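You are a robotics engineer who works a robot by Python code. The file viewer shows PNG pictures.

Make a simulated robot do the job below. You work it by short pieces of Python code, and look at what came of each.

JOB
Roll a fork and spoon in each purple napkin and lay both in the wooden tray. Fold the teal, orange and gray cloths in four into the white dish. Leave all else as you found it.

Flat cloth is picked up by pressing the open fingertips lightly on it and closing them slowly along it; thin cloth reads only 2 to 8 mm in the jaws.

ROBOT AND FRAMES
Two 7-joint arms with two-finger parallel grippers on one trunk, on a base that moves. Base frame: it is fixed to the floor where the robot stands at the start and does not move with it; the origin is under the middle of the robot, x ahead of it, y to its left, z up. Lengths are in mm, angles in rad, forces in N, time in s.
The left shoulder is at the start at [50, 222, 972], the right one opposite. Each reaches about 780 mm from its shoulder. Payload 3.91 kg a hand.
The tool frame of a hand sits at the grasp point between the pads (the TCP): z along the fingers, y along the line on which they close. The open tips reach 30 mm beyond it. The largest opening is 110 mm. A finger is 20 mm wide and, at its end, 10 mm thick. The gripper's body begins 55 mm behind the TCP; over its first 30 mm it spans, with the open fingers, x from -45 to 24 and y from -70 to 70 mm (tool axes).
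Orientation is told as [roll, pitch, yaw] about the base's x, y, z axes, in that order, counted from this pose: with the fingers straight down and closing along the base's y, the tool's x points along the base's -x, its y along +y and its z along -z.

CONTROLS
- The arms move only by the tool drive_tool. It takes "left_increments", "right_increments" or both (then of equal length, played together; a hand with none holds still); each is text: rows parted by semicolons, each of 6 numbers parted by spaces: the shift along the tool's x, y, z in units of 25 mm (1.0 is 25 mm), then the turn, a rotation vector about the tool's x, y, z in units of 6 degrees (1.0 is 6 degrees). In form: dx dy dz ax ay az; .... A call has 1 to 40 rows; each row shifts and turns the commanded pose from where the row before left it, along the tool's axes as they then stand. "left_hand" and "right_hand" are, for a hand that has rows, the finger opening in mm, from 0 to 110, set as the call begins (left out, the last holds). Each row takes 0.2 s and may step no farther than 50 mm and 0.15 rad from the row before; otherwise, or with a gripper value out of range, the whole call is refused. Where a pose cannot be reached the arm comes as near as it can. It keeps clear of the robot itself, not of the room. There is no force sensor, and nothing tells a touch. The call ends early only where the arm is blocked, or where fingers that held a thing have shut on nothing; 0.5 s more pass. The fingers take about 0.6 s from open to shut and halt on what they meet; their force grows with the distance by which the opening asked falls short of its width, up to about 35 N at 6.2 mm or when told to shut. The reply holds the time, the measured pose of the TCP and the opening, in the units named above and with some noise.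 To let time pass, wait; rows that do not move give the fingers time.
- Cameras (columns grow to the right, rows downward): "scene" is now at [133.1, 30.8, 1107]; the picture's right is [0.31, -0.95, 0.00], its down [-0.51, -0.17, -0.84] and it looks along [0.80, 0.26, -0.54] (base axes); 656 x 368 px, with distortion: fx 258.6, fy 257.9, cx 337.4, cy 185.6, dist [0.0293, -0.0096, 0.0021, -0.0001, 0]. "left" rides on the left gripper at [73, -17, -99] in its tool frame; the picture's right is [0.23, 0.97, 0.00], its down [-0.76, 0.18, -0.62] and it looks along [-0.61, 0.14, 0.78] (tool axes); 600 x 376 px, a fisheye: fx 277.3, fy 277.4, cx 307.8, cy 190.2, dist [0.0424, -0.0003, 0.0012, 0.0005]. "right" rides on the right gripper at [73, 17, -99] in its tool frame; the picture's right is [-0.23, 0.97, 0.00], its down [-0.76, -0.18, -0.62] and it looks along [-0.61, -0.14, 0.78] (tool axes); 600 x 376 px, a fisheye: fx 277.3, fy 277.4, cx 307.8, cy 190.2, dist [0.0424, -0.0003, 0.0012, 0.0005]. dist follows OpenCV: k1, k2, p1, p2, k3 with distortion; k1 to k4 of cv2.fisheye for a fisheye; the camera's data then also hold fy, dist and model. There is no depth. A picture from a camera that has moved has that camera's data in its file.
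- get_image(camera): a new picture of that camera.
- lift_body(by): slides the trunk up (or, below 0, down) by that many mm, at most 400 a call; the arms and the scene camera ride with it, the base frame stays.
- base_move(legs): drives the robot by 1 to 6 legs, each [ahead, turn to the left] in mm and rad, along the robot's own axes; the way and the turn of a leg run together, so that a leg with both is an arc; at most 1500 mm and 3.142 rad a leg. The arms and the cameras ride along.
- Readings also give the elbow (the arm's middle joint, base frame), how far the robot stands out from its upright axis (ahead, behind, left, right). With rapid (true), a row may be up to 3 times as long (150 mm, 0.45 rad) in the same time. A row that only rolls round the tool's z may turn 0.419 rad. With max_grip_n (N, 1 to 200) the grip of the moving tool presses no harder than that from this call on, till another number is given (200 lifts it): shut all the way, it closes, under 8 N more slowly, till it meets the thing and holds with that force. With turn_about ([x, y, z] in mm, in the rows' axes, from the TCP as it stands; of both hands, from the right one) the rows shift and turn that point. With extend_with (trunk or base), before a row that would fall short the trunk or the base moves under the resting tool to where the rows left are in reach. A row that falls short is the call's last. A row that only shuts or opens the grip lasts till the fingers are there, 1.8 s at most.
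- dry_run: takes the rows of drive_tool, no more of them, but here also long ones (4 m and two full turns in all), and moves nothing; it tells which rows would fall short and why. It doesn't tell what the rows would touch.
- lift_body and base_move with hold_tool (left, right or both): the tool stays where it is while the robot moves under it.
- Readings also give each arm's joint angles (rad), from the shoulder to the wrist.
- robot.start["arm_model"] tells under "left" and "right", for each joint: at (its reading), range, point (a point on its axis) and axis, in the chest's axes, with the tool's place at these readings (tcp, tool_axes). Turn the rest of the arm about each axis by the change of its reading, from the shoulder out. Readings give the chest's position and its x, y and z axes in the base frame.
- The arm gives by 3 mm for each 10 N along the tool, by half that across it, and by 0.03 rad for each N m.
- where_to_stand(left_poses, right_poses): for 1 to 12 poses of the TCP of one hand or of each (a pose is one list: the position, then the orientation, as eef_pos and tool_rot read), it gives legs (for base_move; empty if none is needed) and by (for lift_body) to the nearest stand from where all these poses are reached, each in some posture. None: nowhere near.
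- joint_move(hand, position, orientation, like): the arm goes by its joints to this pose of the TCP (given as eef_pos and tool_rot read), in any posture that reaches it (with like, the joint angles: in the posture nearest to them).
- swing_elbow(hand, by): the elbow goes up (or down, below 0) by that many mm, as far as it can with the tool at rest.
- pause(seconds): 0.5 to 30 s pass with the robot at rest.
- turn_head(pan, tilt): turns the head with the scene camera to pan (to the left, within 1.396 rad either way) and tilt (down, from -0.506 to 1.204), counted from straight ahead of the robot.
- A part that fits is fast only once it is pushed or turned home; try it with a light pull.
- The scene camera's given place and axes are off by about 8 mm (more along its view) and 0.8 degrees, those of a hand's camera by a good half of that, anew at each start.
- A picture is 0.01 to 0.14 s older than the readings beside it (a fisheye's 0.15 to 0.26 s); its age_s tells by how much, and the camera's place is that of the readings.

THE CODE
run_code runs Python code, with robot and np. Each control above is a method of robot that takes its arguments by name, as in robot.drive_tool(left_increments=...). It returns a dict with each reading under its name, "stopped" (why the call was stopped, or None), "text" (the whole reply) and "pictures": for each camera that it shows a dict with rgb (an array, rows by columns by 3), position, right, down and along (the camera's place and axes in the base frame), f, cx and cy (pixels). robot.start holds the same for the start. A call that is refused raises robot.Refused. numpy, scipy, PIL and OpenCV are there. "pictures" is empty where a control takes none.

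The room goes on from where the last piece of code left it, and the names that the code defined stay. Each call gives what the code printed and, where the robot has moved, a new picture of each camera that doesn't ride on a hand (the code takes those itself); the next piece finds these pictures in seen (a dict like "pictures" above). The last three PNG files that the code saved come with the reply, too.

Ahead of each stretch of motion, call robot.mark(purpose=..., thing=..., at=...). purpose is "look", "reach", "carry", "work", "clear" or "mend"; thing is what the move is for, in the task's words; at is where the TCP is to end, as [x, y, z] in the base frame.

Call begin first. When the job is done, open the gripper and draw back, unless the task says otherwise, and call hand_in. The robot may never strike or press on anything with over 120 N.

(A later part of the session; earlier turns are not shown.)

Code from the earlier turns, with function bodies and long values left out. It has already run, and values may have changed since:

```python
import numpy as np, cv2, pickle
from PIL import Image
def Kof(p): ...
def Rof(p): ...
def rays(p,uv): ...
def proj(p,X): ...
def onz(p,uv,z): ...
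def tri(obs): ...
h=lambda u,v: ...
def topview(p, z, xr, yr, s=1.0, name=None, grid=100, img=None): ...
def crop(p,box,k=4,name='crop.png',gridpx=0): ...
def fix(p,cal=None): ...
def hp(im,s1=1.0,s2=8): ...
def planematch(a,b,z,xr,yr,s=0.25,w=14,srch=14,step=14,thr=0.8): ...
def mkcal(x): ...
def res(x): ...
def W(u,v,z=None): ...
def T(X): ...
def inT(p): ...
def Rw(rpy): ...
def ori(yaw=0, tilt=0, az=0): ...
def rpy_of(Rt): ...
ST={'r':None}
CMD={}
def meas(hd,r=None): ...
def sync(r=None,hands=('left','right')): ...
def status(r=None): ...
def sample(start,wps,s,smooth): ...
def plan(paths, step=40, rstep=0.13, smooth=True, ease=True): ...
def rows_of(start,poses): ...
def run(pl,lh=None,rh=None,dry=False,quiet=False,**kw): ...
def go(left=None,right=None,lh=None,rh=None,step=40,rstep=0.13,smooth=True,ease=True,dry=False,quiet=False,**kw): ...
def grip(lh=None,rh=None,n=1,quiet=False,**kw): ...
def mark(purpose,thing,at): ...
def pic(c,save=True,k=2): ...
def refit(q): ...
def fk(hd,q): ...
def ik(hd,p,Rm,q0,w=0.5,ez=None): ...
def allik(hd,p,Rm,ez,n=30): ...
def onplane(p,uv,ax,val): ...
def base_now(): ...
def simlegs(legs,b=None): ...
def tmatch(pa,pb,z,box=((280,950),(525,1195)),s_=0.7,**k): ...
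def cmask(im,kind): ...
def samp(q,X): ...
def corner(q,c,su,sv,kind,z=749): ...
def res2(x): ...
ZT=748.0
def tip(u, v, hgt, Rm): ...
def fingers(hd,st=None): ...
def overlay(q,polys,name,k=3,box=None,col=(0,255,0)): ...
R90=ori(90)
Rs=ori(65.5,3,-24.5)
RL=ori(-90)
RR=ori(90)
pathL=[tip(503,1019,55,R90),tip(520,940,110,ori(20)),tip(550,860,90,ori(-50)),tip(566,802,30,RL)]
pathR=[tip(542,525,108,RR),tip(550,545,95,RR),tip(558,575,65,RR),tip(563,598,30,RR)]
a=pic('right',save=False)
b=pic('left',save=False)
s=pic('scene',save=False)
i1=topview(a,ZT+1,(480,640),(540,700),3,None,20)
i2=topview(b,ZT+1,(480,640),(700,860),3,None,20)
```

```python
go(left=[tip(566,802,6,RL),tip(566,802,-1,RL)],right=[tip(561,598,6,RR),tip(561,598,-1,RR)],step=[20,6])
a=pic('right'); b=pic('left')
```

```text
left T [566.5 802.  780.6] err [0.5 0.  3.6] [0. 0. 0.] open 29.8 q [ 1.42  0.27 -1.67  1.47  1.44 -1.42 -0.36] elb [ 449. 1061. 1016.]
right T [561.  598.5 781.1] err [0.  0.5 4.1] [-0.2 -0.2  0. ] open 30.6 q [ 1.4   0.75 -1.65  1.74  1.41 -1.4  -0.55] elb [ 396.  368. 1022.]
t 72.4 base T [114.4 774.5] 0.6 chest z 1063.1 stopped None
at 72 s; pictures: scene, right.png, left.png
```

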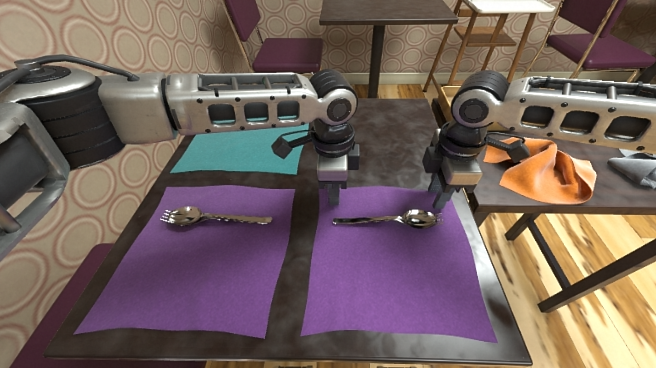

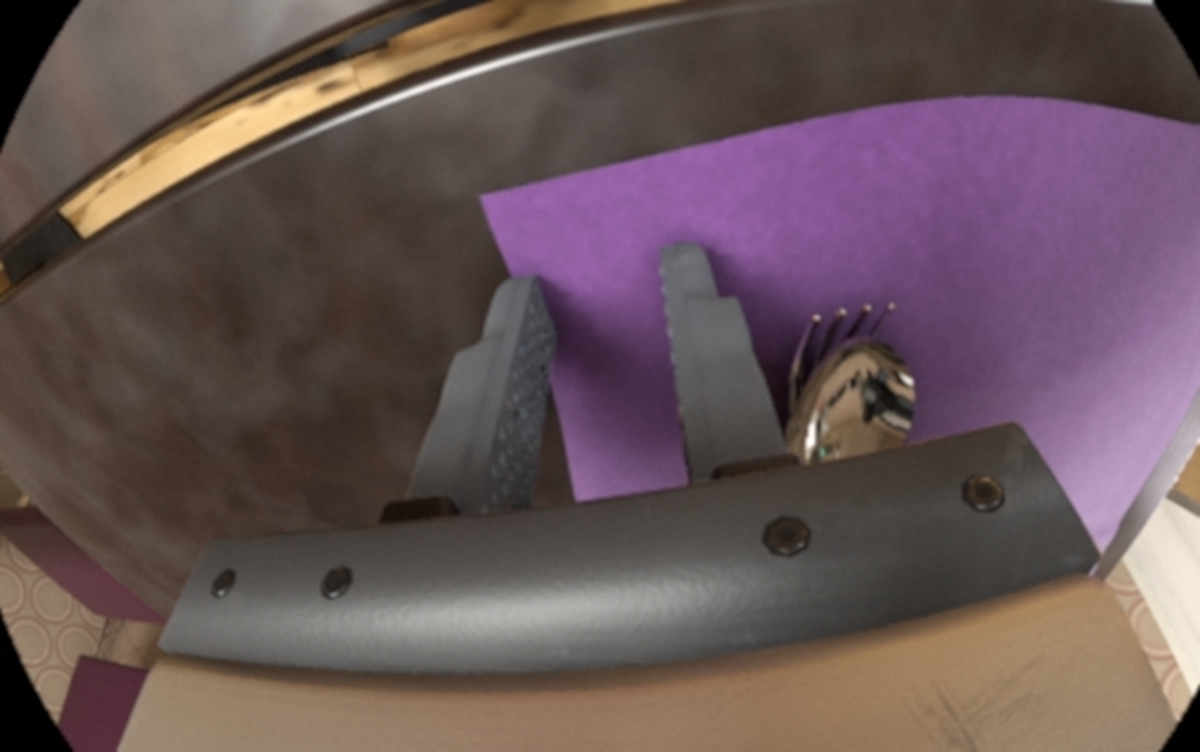

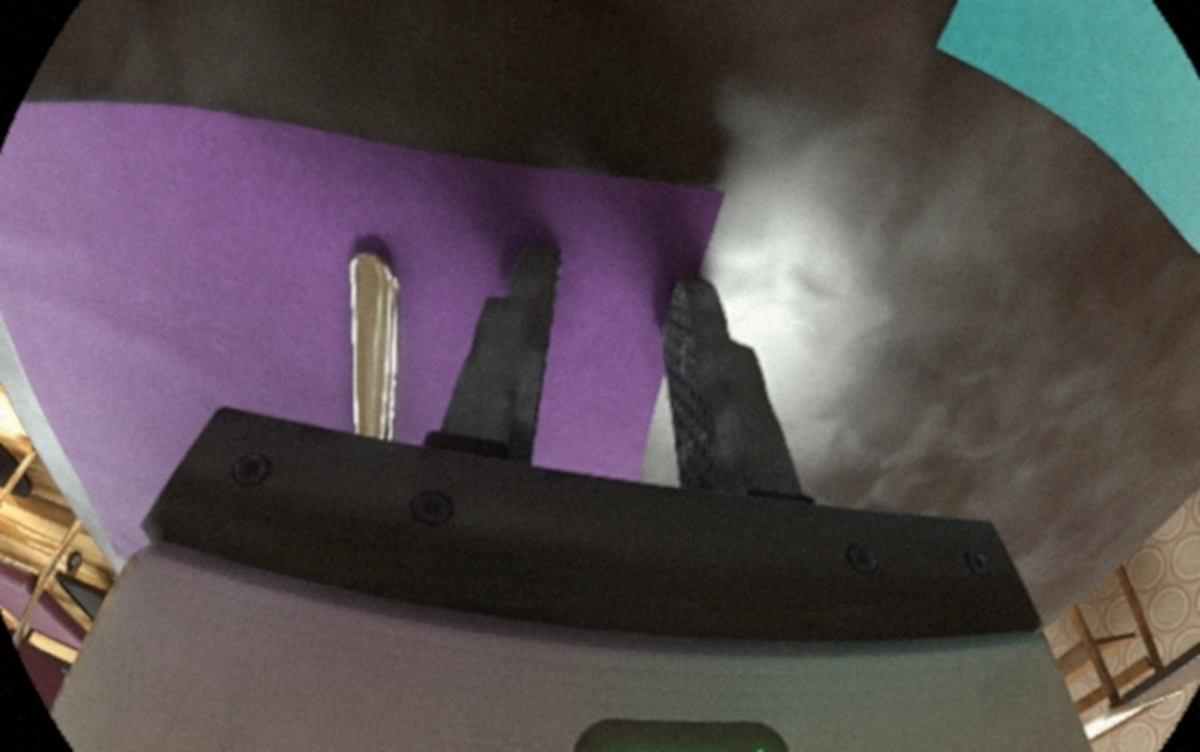

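```python
def lin(hd,ps): return [(np.array(p,float),Rm) for p,Rm in ps]
mark('work','pinch the far edge of the right napkin',tip(551,598,1.5,RR)[0])
pl={'left':[tip(566-2*i,802,1.2,RL) for i in range(6)],'right':[tip(561-2*i,598,1.5,RR) for i in range(6)]}
run(pl,lh=0,rh=0,max_grip_n=7)
a=pic('right'); b=pic('left')
```

```text
left T [555.6 802.3 780.7] err [-0.4  0.3  1.5] [-0.1 -0.2 -0.1] open 6.7 q [ 1.42  0.29 -1.67  1.53  1.42 -1.42 -0.32] elb [ 448. 1067. 1016.]
right T [550.5 598.5 781.4] err [-0.5  0.5  1.9] [ 0.  -0.3  0.1] open 6.1 q [ 1.42  0.77 -1.68  1.79  1.41 -1.39 -0.52] elb [ 393.  363. 1026.]
t 74.1 base T [114.4 774.5] 0.6 chest z 1062.7 stopped None
at 74 s; pictures: scene, right.png, left.png
```

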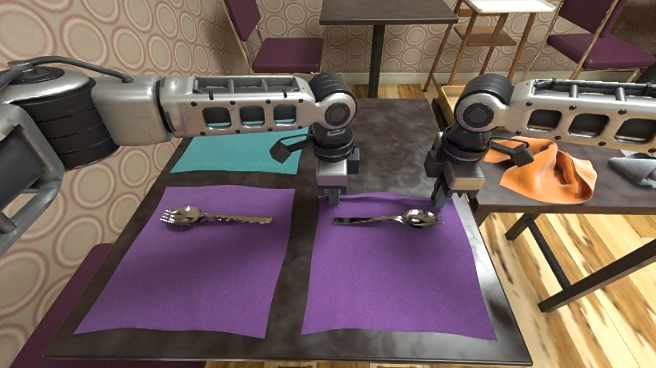

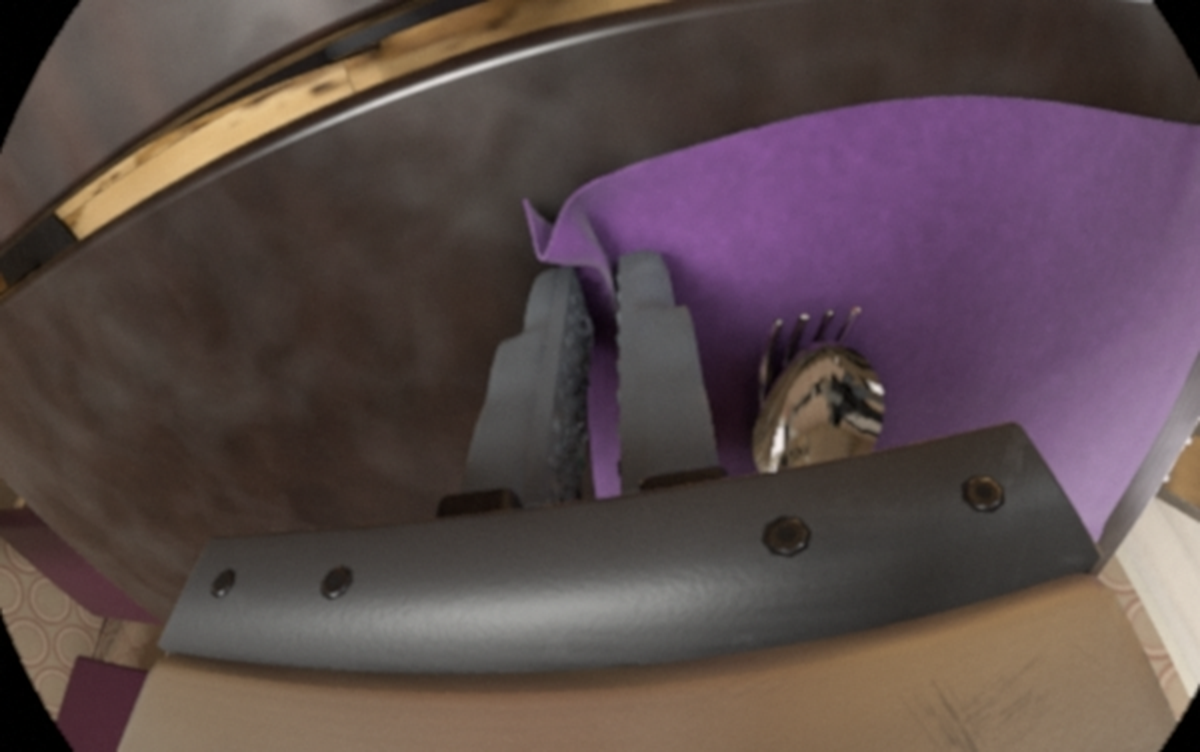

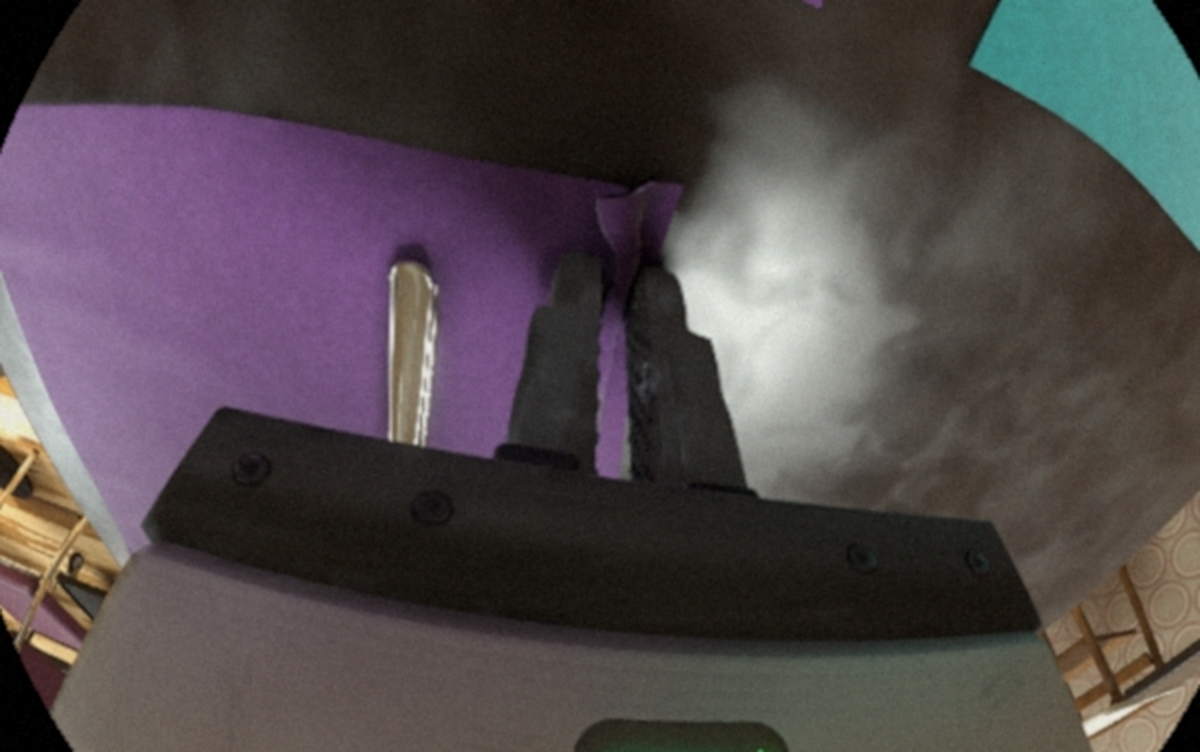

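```python
def oL(t): return ori(-90,t,0)
def oR(t): return ori(90,t,0)
mark('work','roll the edge of the right napkin over the cutlery',tip(505,598,40,oR(25))[0])
go(left=[tip(549,802,18,oL(6)),tip(533,802,37,oL(15)),tip(507,802,42,oL(25))],
   right=[tip(545,598,18,oR(6)),tip(530,598,36,oR(15)),tip(507,598,41,oR(25))],step=12,max_grip_n=15)
a=pic('right'); b=pic('left'); s=pic('scene',save=False); crop(s,(280,130,520,350),5,'c1.png')
```

```text
left T [494.8 801.7 817.7] err [ 0.5 -0.3  0.5] [-0.2 -0.1 -0.1] open 6.7 q [ 1.51  0.35 -1.78  2.09  0.97 -1.49  0.24] elb [ 446. 1084. 1042.]
right T [493.7 598.6 816.4] err [-0.7  0.6  0.2] [-0.2  0.2  0.2] open 1.9 q [ 1.41  0.98 -1.72  2.35  0.88 -1.39 -0.09] elb [ 350.  321. 1032.]
t 76.3 base T [114.4 774.5] 0.6 chest z 1063.3 stopped None
at 76 s; pictures: scene, right.png, left.png, c1.png
```

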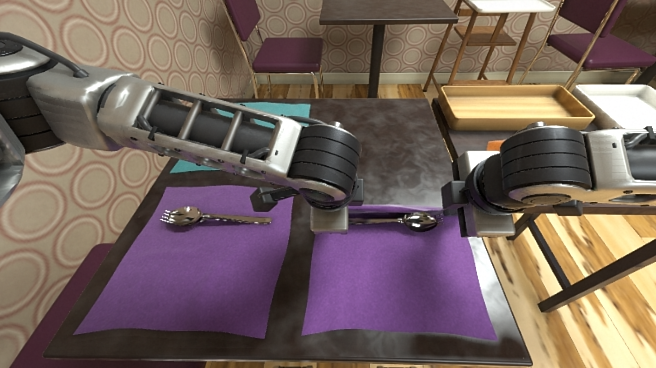

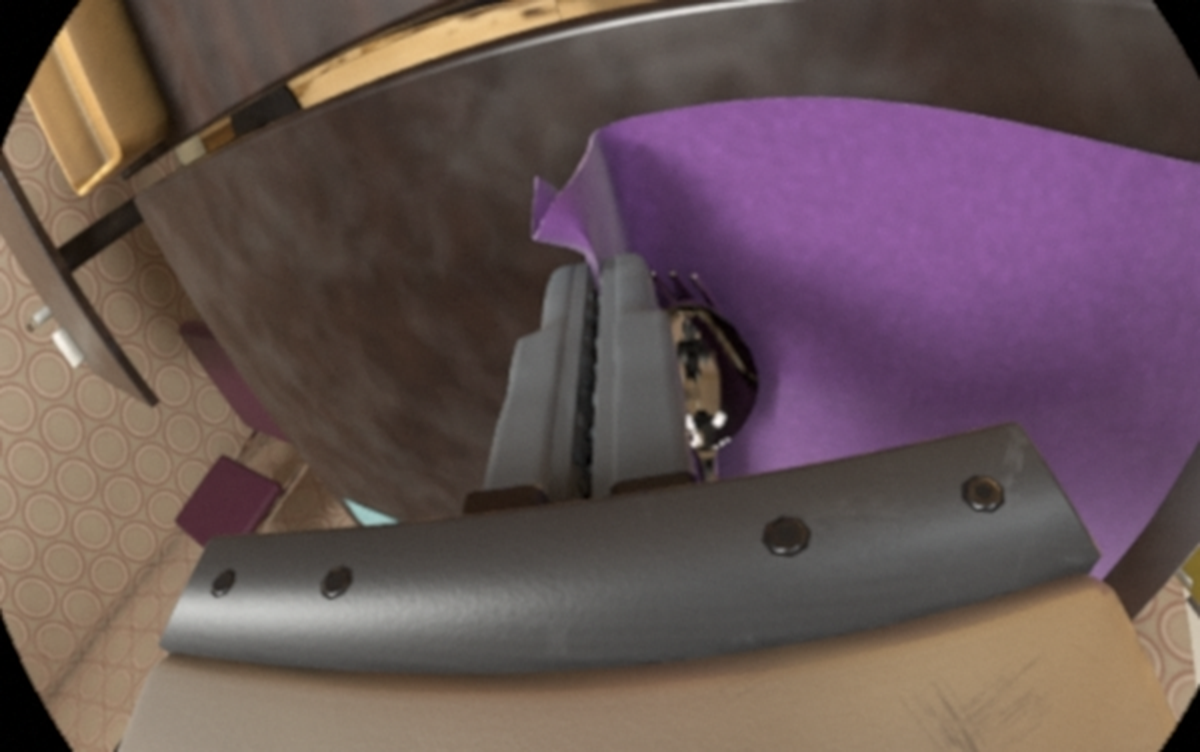

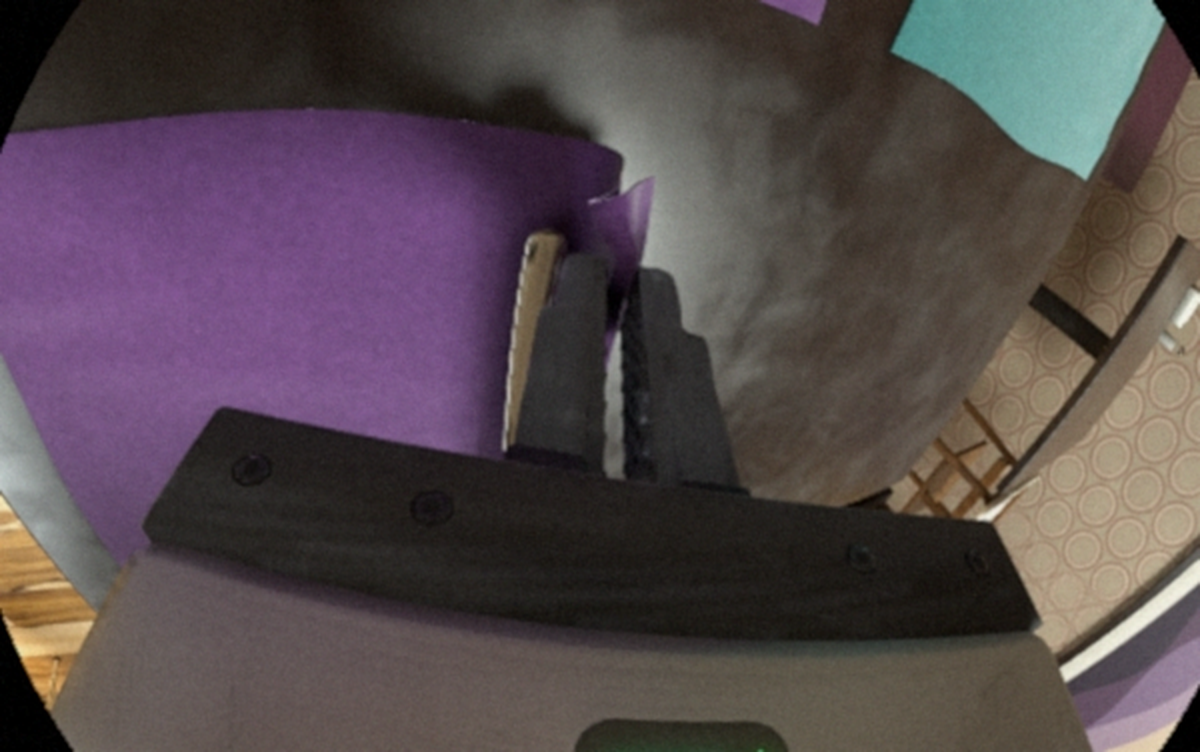

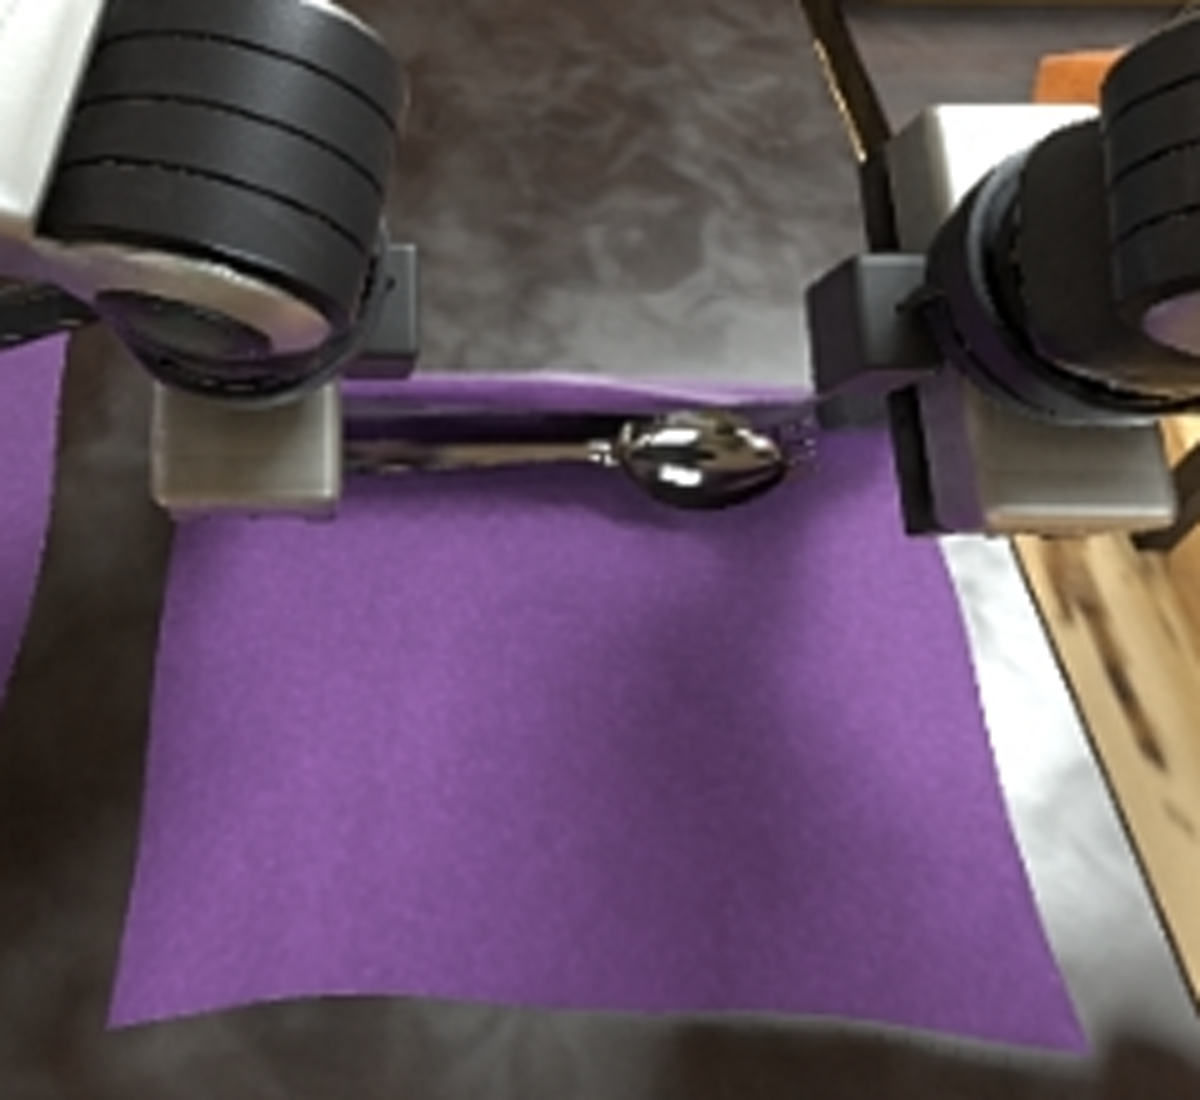

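```python
go(left=[tip(488,802,37,oL(31)),tip(474,802,22,oL(35))],
   right=[tip(493,598,38,oR(31)),tip(481,598,30,oR(35))],step=9)
a=pic('right'); b=pic('left'); s=pic('scene',save=False); crop(s,(280,130,520,350),5,'c1.png')
```

```text
left T [457.  802.  795.5] err [ 0.2 -0.   0.9] [ 0.2 -0.1 -0.2] open 6.7 q [ 1.46  0.26 -1.93  2.23  0.7  -1.62  0.49] elb [ 450. 1061. 1024.]
right T [463.3 598.7 802.8] err [-0.5  0.7  0.2] [-0.3 -0.1 -0.1] open 1.9 q [ 1.29  1.   -1.81  2.51  0.48 -1.46  0.09] elb [ 338.  316. 1010.]
t 78.2 base T [114.4 774.5] 0.6 chest z 1063.1 stopped None
at 78 s; pictures: scene, right.png, left.png, c1.png
```

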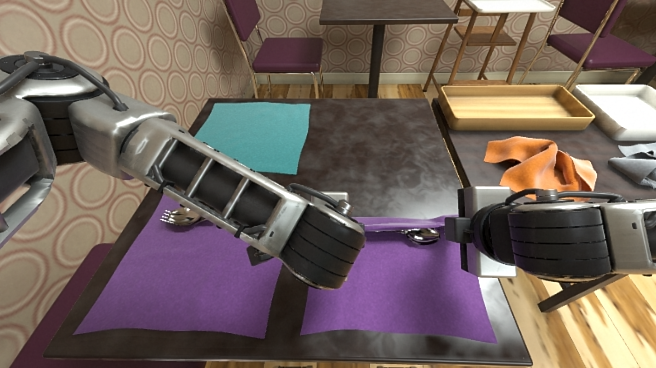

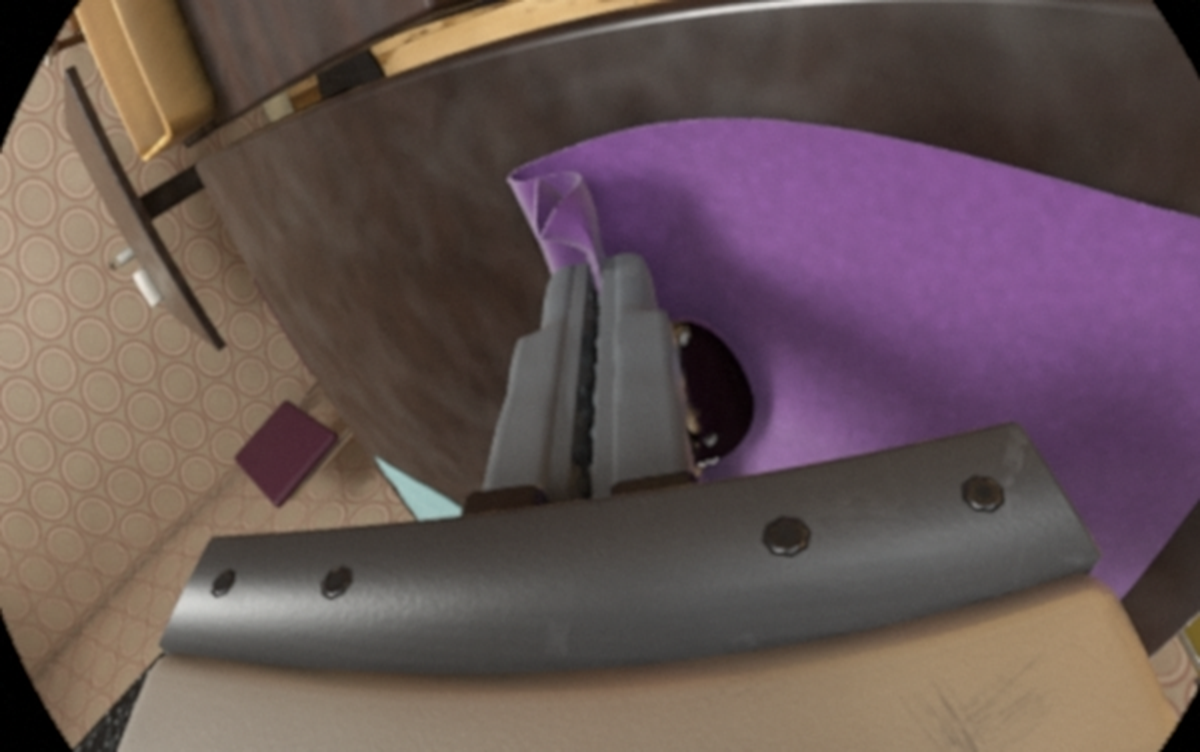

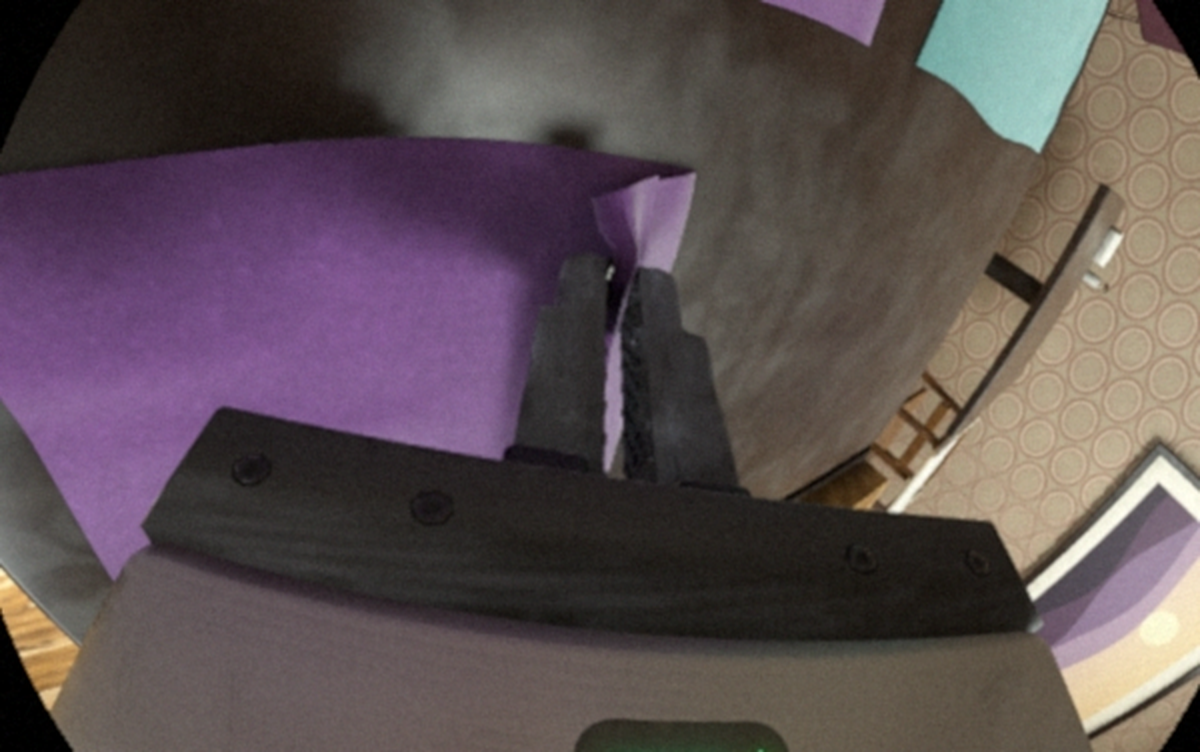

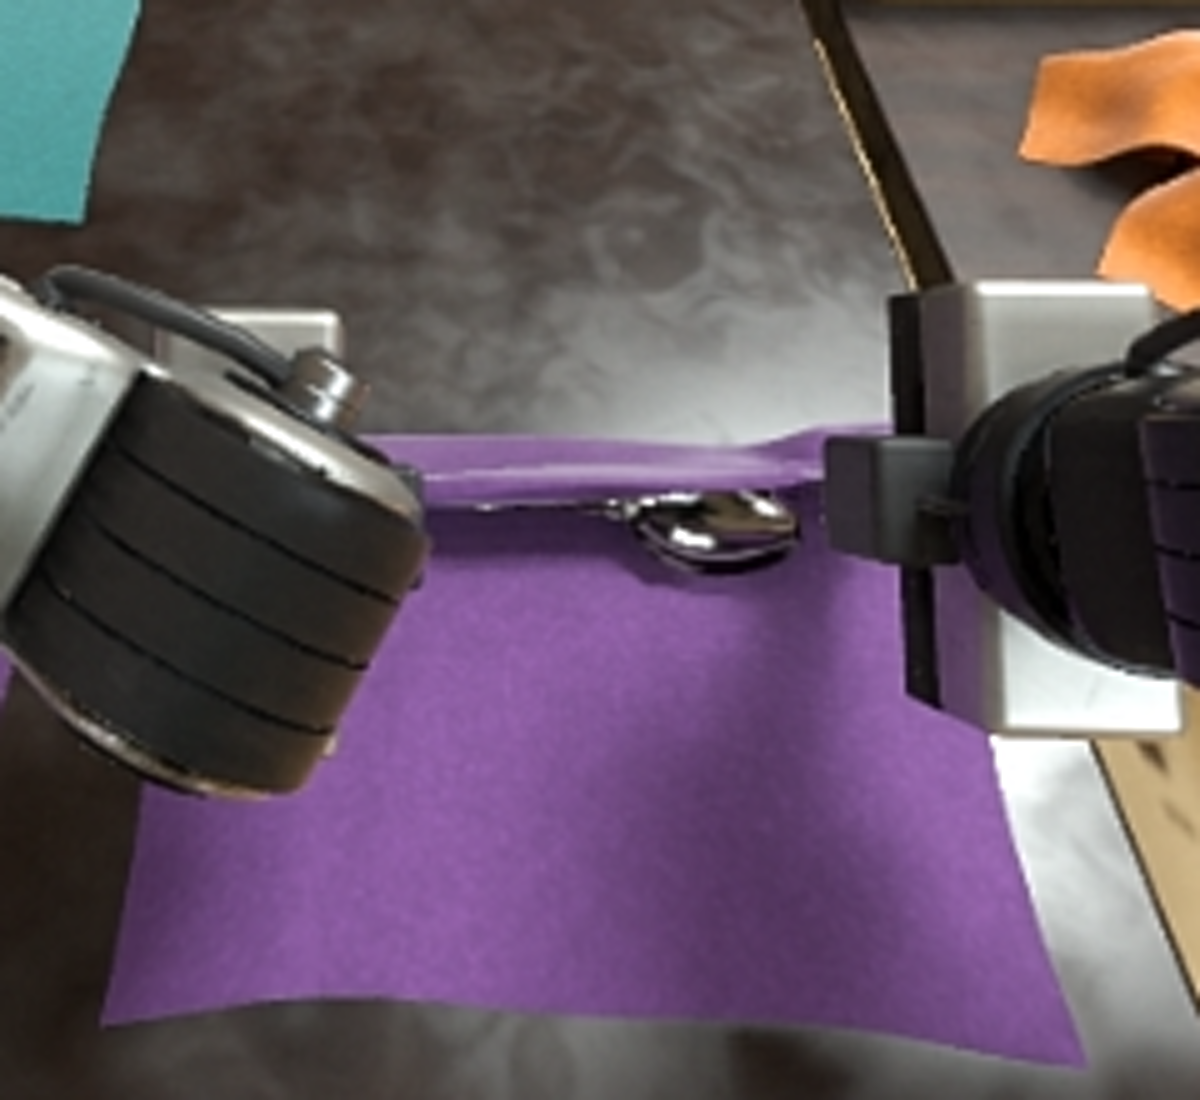

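```python
mark('clear','flap of the right napkin',tip(420,560,110,RR)[0])
run({'left':[tip(473,802,24,oL(35)),tip(472,802,27,oL(35)),tip(470,802,29,oL(35))],'right':[tip(480,598,31,oR(35)),tip(479,598,33,oR(35)),tip(477,598,35,oR(35))]},lh=34,rh=34,quiet=True)
go(left=[tip(452,804,60,oL(25)),tip(410,850,100,oL(0))],right=[tip(460,596,65,oR(20)),tip(410,575,100,oR(0))],step=30)
a=pic('right'); b=pic('left'); s=pic('scene',save=False); crop(s,(280,130,520,350),5,'c1.png')
```

```text
left T [412.4 850.7 876.7] err [ 2.4  0.7 -1.3] [-0.3 -0.1 -0.1] open 33.8 q [ 1.54  0.55 -1.53  2.24  1.56 -1.6   0.11] elb [ 424. 1140. 1056.]
right T [413.9 576.2 874.2] err [ 3.9  1.2 -3.8] [ 0.  -0.1  0. ] open 33.9 q [ 1.57  1.09 -1.57  2.4   1.57 -1.57 -0.24] elb [ 325.  301. 1064.]
t 80.9 base T [114.4 774.5] 0.6 chest z 1063.6 stopped None
at 81 s; pictures: scene, right.png, left.png, c1.png
```

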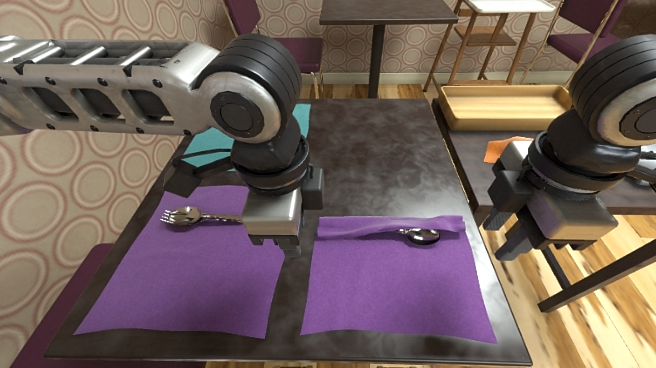

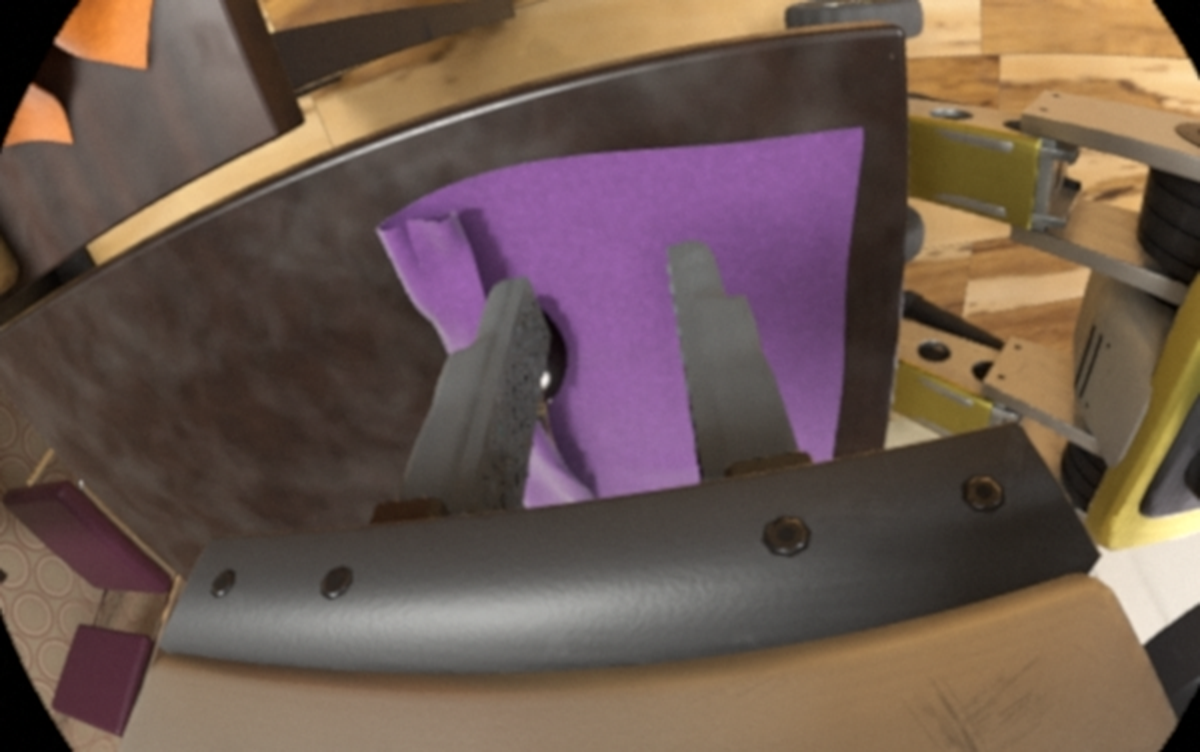

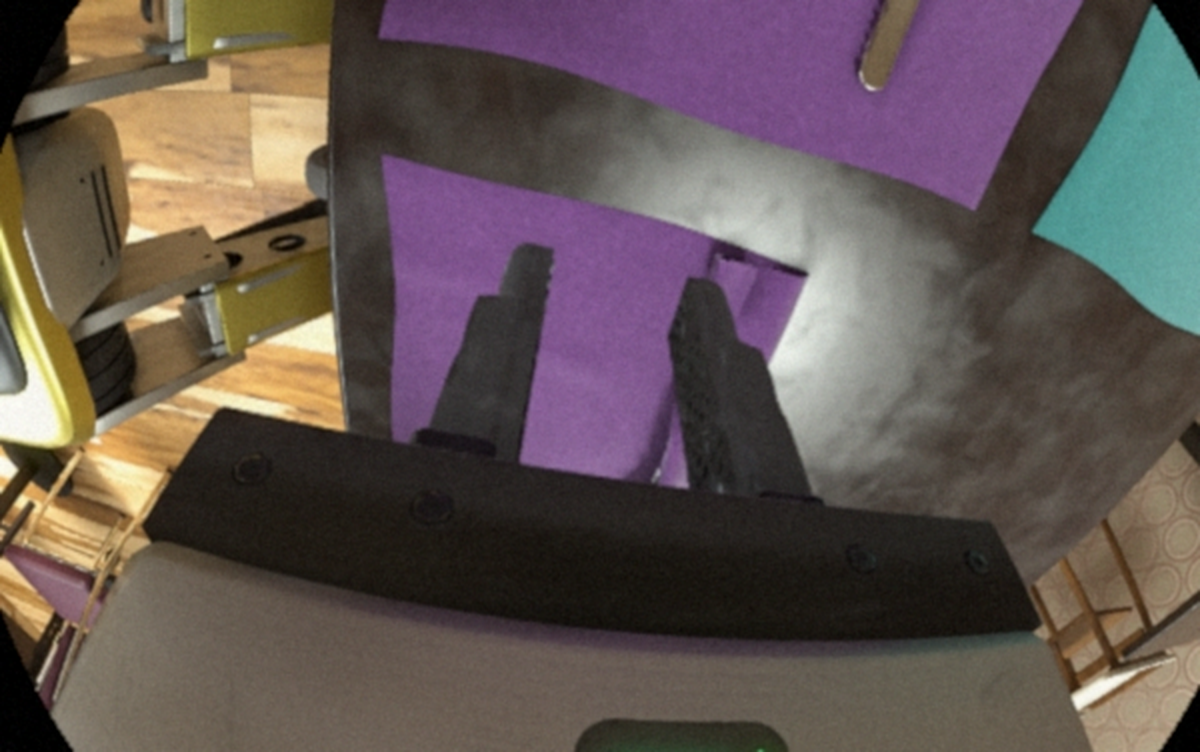

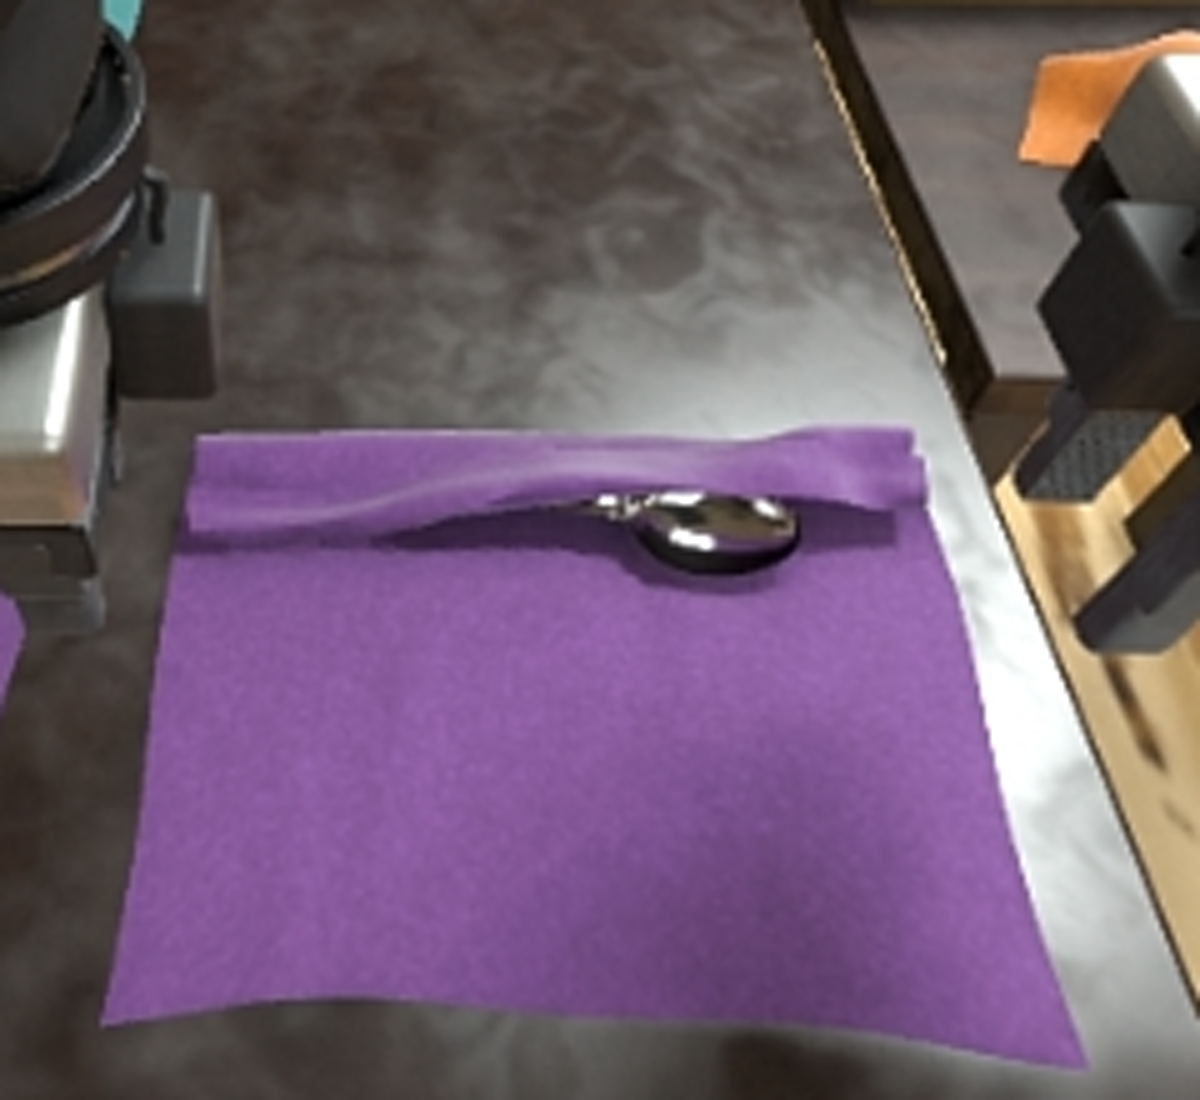

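```python
sync(s['state']|{'stopped':None},hands=()); status()
i1=topview(s,ZT+3,(290,560),(540,870),2,None,20); i2=topview(s,ZT+22,(290,560),(540,870),2,None,20)
Image.fromarray(np.hstack([i1,i2])).save('top.png')
i1=topview(a,ZT+3,(290,560),(540,760),2.5,None,20); i2=topview(b,ZT+3,(290,560),(680,900),2.5,None,20)
Image.fromarray(np.hstack([i2,i1])).save('top1.png')
crop(a,(170,80,310,260),6,'c1.png')
```

```text
Traceback (most recent call last):
  File "code31", line 2, in <module>
    sync(s['state']|{'stopped':None},hands=()); status()
                                                ~~~~~~^^
  File "code8", line 21, in status
    p,Rm=meas(hd,r); e=Rot.from_matrix(Rm@CMD[hd][1].T).as_rotvec()
         ~~~~^^^^^^
  File "code8", line 14, in meas
    return T(r[hd+'_eef_pos']), RT.T@Rw(r[hd+'_tool_rot'])
             ~^^^^^^^^^^^^^^^
KeyError: 'left_eef_pos'
at 81 s; pictures: none, as the robot has not moved
```

```python
print(s['state'])
ST['r']=robot.pause(seconds=0.5); status()
s=pic('scene',save=False); a=pic('right',save=False); b=pic('left',save=False)
i1=topview(s,ZT+3,(290,560),(540,870),2,None,20); i2=topview(s,ZT+22,(290,560),(540,870),2,None,20)
Image.fromarray(np.hstack([i1,i2])).save('top.png')
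i1=topview(a,ZT+3,(290,560),(540,760),2.5,None,20); i2=topview(b,ZT+3,(290,560),(680,900),2.5,None,20)
Image.fromarray(np.hstack([i2,i1])).save('top1.png')
crop(a,(170,80,310,260),6,'c1.png')
```

```text
{'stopped': None, 'taken': ''}
left T [412.6 850.4 876.4] err [ 2.6  0.4 -1.6] [-0.2 -0.2 -0.1] open 33.8 q [ 1.54  0.55 -1.53  2.24  1.56 -1.6   0.11] elb [ 424. 1140. 1056.]
right T [413.9 576.1 874.3] err [ 3.9  1.1 -3.7] [-0.1 -0.1  0. ] open 33.9 q [ 1.57  1.09 -1.57  2.4   1.57 -1.57 -0.24] elb [ 325.  301. 1064.]
t 81.4 base T [114.4 774.5] 0.6 chest z 1063.6 stopped None
at 81 s; pictures: scene, top.png, top1.png, c1.png
```

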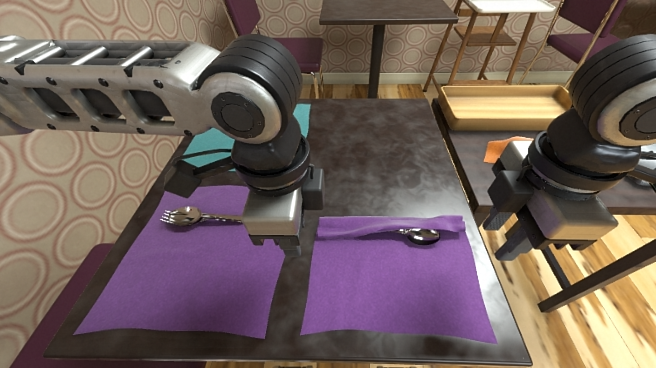

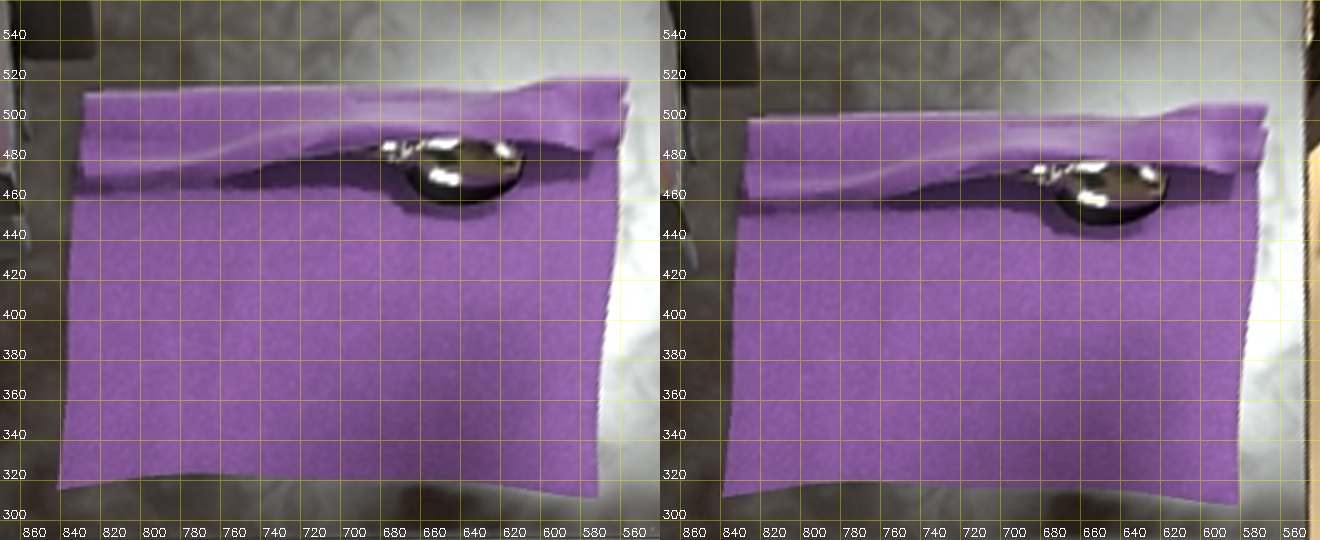

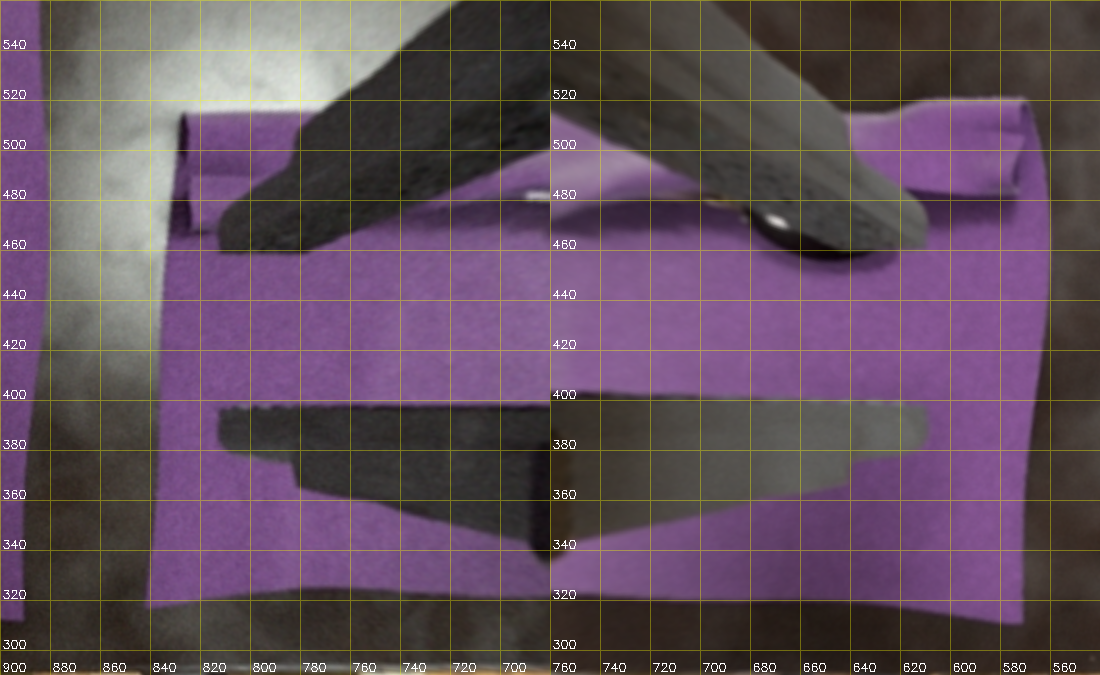

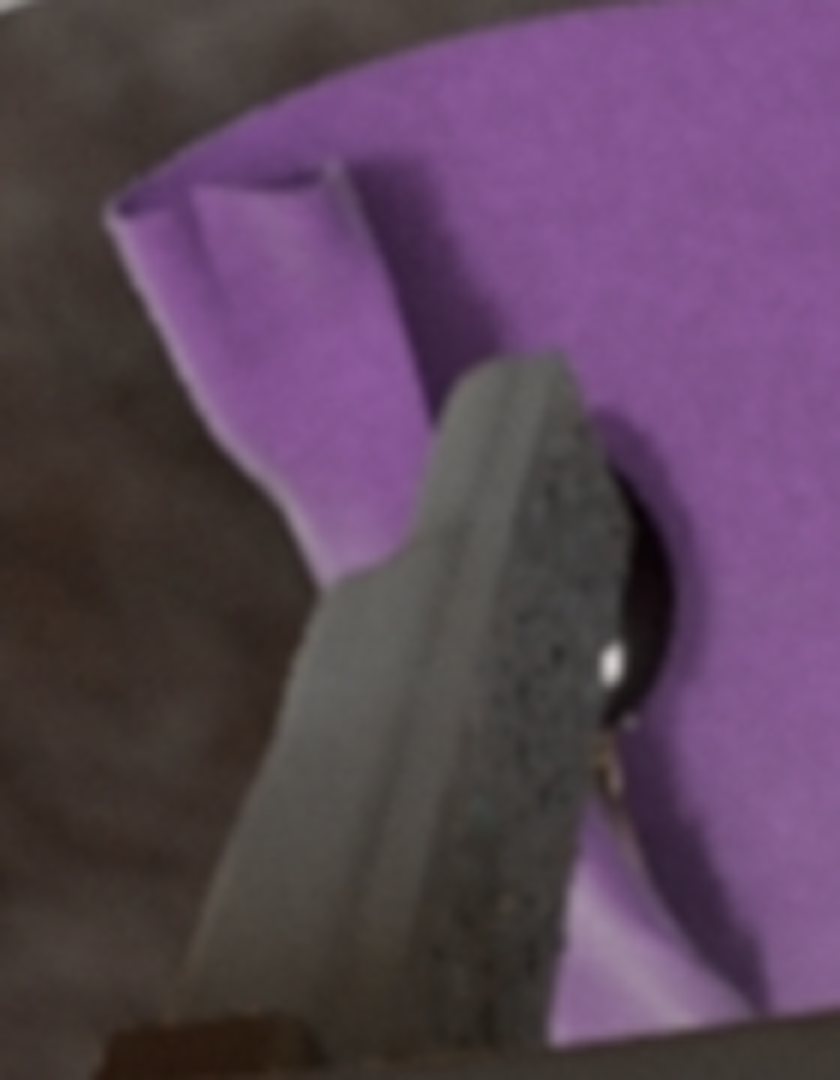

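```python
sync()
_run=run
def run(pl,lh=None,rh=None,dry=False,quiet=False,**kw):
    r=_run(pl,lh,rh,dry,quiet,**kw)
    if not dry:
        extra=[l for l in r['text'].split('\n') if not any(l.startswith(k) for k in('t:','left_','right_','trunk travel','robot x','stands out','chest','head pan'))]
        if extra: print('TEXT',extra)
        if quiet:
            for hd in pl:
                e=meas(hd)[0]-CMD[hd][0]
                if np.linalg.norm(e)>1.5: print(hd,'err',e.round(1))
    return r
def bL(t): return ori(-90,t,180)
def bR(t): return ori(90,t,180)
pathL=[tip(370,820,60,RL),tip(338,797,25,RL),tip(338,797,1,RL),tip(345,797,25,RL),tip(380,797,70,bL(5)),tip(460,797,98,bL(15)),tip(530,797,60,bL(25)),tip(562,797,12,bL(30))]
pathR=[tip(370,595,60,RR),tip(332,612,25,RR),tip(332,612,1,RR),tip(340,612,25,RR),tip(380,612,70,bR(5)),tip(460,612,98,bR(15)),tip(530,612,60,bR(25)),tip(562,612,12,bR(30))]
go(left=pathL,right=pathR,dry=True)
```

```text
rows 13 right hand would fall short: row 2, 3 (row 2: joint 4 at its end (1 is at the shoulder); short by 7.0 mm and 0.0 rad; another posture of the arm reaches the last pose; with extend_with the robot looks for a place from which the rows are in reach)
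at 81 s; pictures: scene
```

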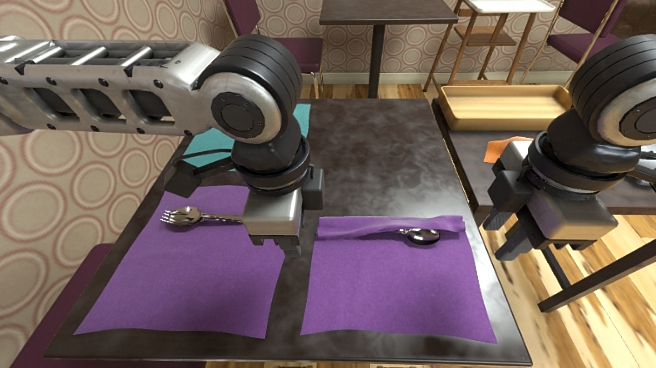

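```python
for q4 in(0.035,0.3,2.513):
    pts=fk('right',[1.4,.7,-1.7,q4,1.4,-1.4,0])[2]; print(q4,np.linalg.norm(pts[5]-pts[1]))
def wdist(hd,pose,dz=0,b=None):
    b=base_now() if b is None else b
    sg=1 if hd=='left' else -1; c,s_=np.cos(b[2]),np.sin(b[2])
    sh=np.array([b[0]+50*c-222*sg*s_,b[1]+50*s_+222*sg*c,ST['r']['chest position'][2]+dz])
    return round(float(np.linalg.norm(pose[0]-190*pose[1][:,2]-sh)))
for dz in(0,50,80): print(dz,[wdist('left',p,dz) for p in pathL],[wdist('right',p,dz) for p in pathR])
```

```text
0.035 586.1202528065304
0.3 584.9129416700802
2.513 219.23102427756842
0 [275, 276, 283, 280, 311, 407, 505, 559] [211, 189, 199, 196, 241, 355, 464, 521]
50 [286, 292, 303, 297, 319, 411, 513, 571] [225, 213, 227, 219, 252, 360, 472, 534]
80 [296, 306, 318, 310, 328, 416, 520, 581] [238, 231, 248, 237, 262, 365, 480, 544]
at 81 s; pictures: none, as the robot has not moved
```

```python
mark('reach','near edge of the right purple napkin',tip(332,615,1.5,RR)[0])
r=robot.lift_body(by=70,hold_tool='both'); sync(r)
pL=[tip(365,815,55,RL),tip(338,797,18,RL)]; pR=[tip(368,600,55,RR),tip(332,615,18,RR)]
go(left=pL,right=pR,dry=True)
go(left=pL,right=pR,lh=20,rh=20,step=35)
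a=pic('right',save=False); b=pic('left',save=False)
i1=topview(a,ZT+2,(290,390),(560,680),5,None,10); i2=topview(b,ZT+2,(290,390),(740,860),5,None,10)
Image.fromarray(np.hstack([i2,i1])).save('top.png')
```

```text
rows 5 every row is in reach
left T [338.  796.7 796.3] err [ 0.  -0.3  0.3] [ 0.2  0.1 -0.1] open 18.9 q [ 1.21  0.29 -1.85  2.18  1.06 -1.48  0.39] elb [ 430. 1067. 1024.]
right T [331.7 615.  796.7] err [-0.3  0.   0.7] [-0.2  0.1  0. ] open 19.0 q [ 1.16  0.91 -1.89  2.48  0.9  -1.4   0.11] elb [ 349.  334. 1047.]
t 85.0 base T [114.4 774.5] 0.6 chest z 1132.6 stopped None
TEXT ["left joints allow a turn about the tool's z of: [3.665, -2.967]", "right joints allow a turn about the tool's z of: [3.491, -3.491]"]
at 85 s; pictures: scene, top.png
```

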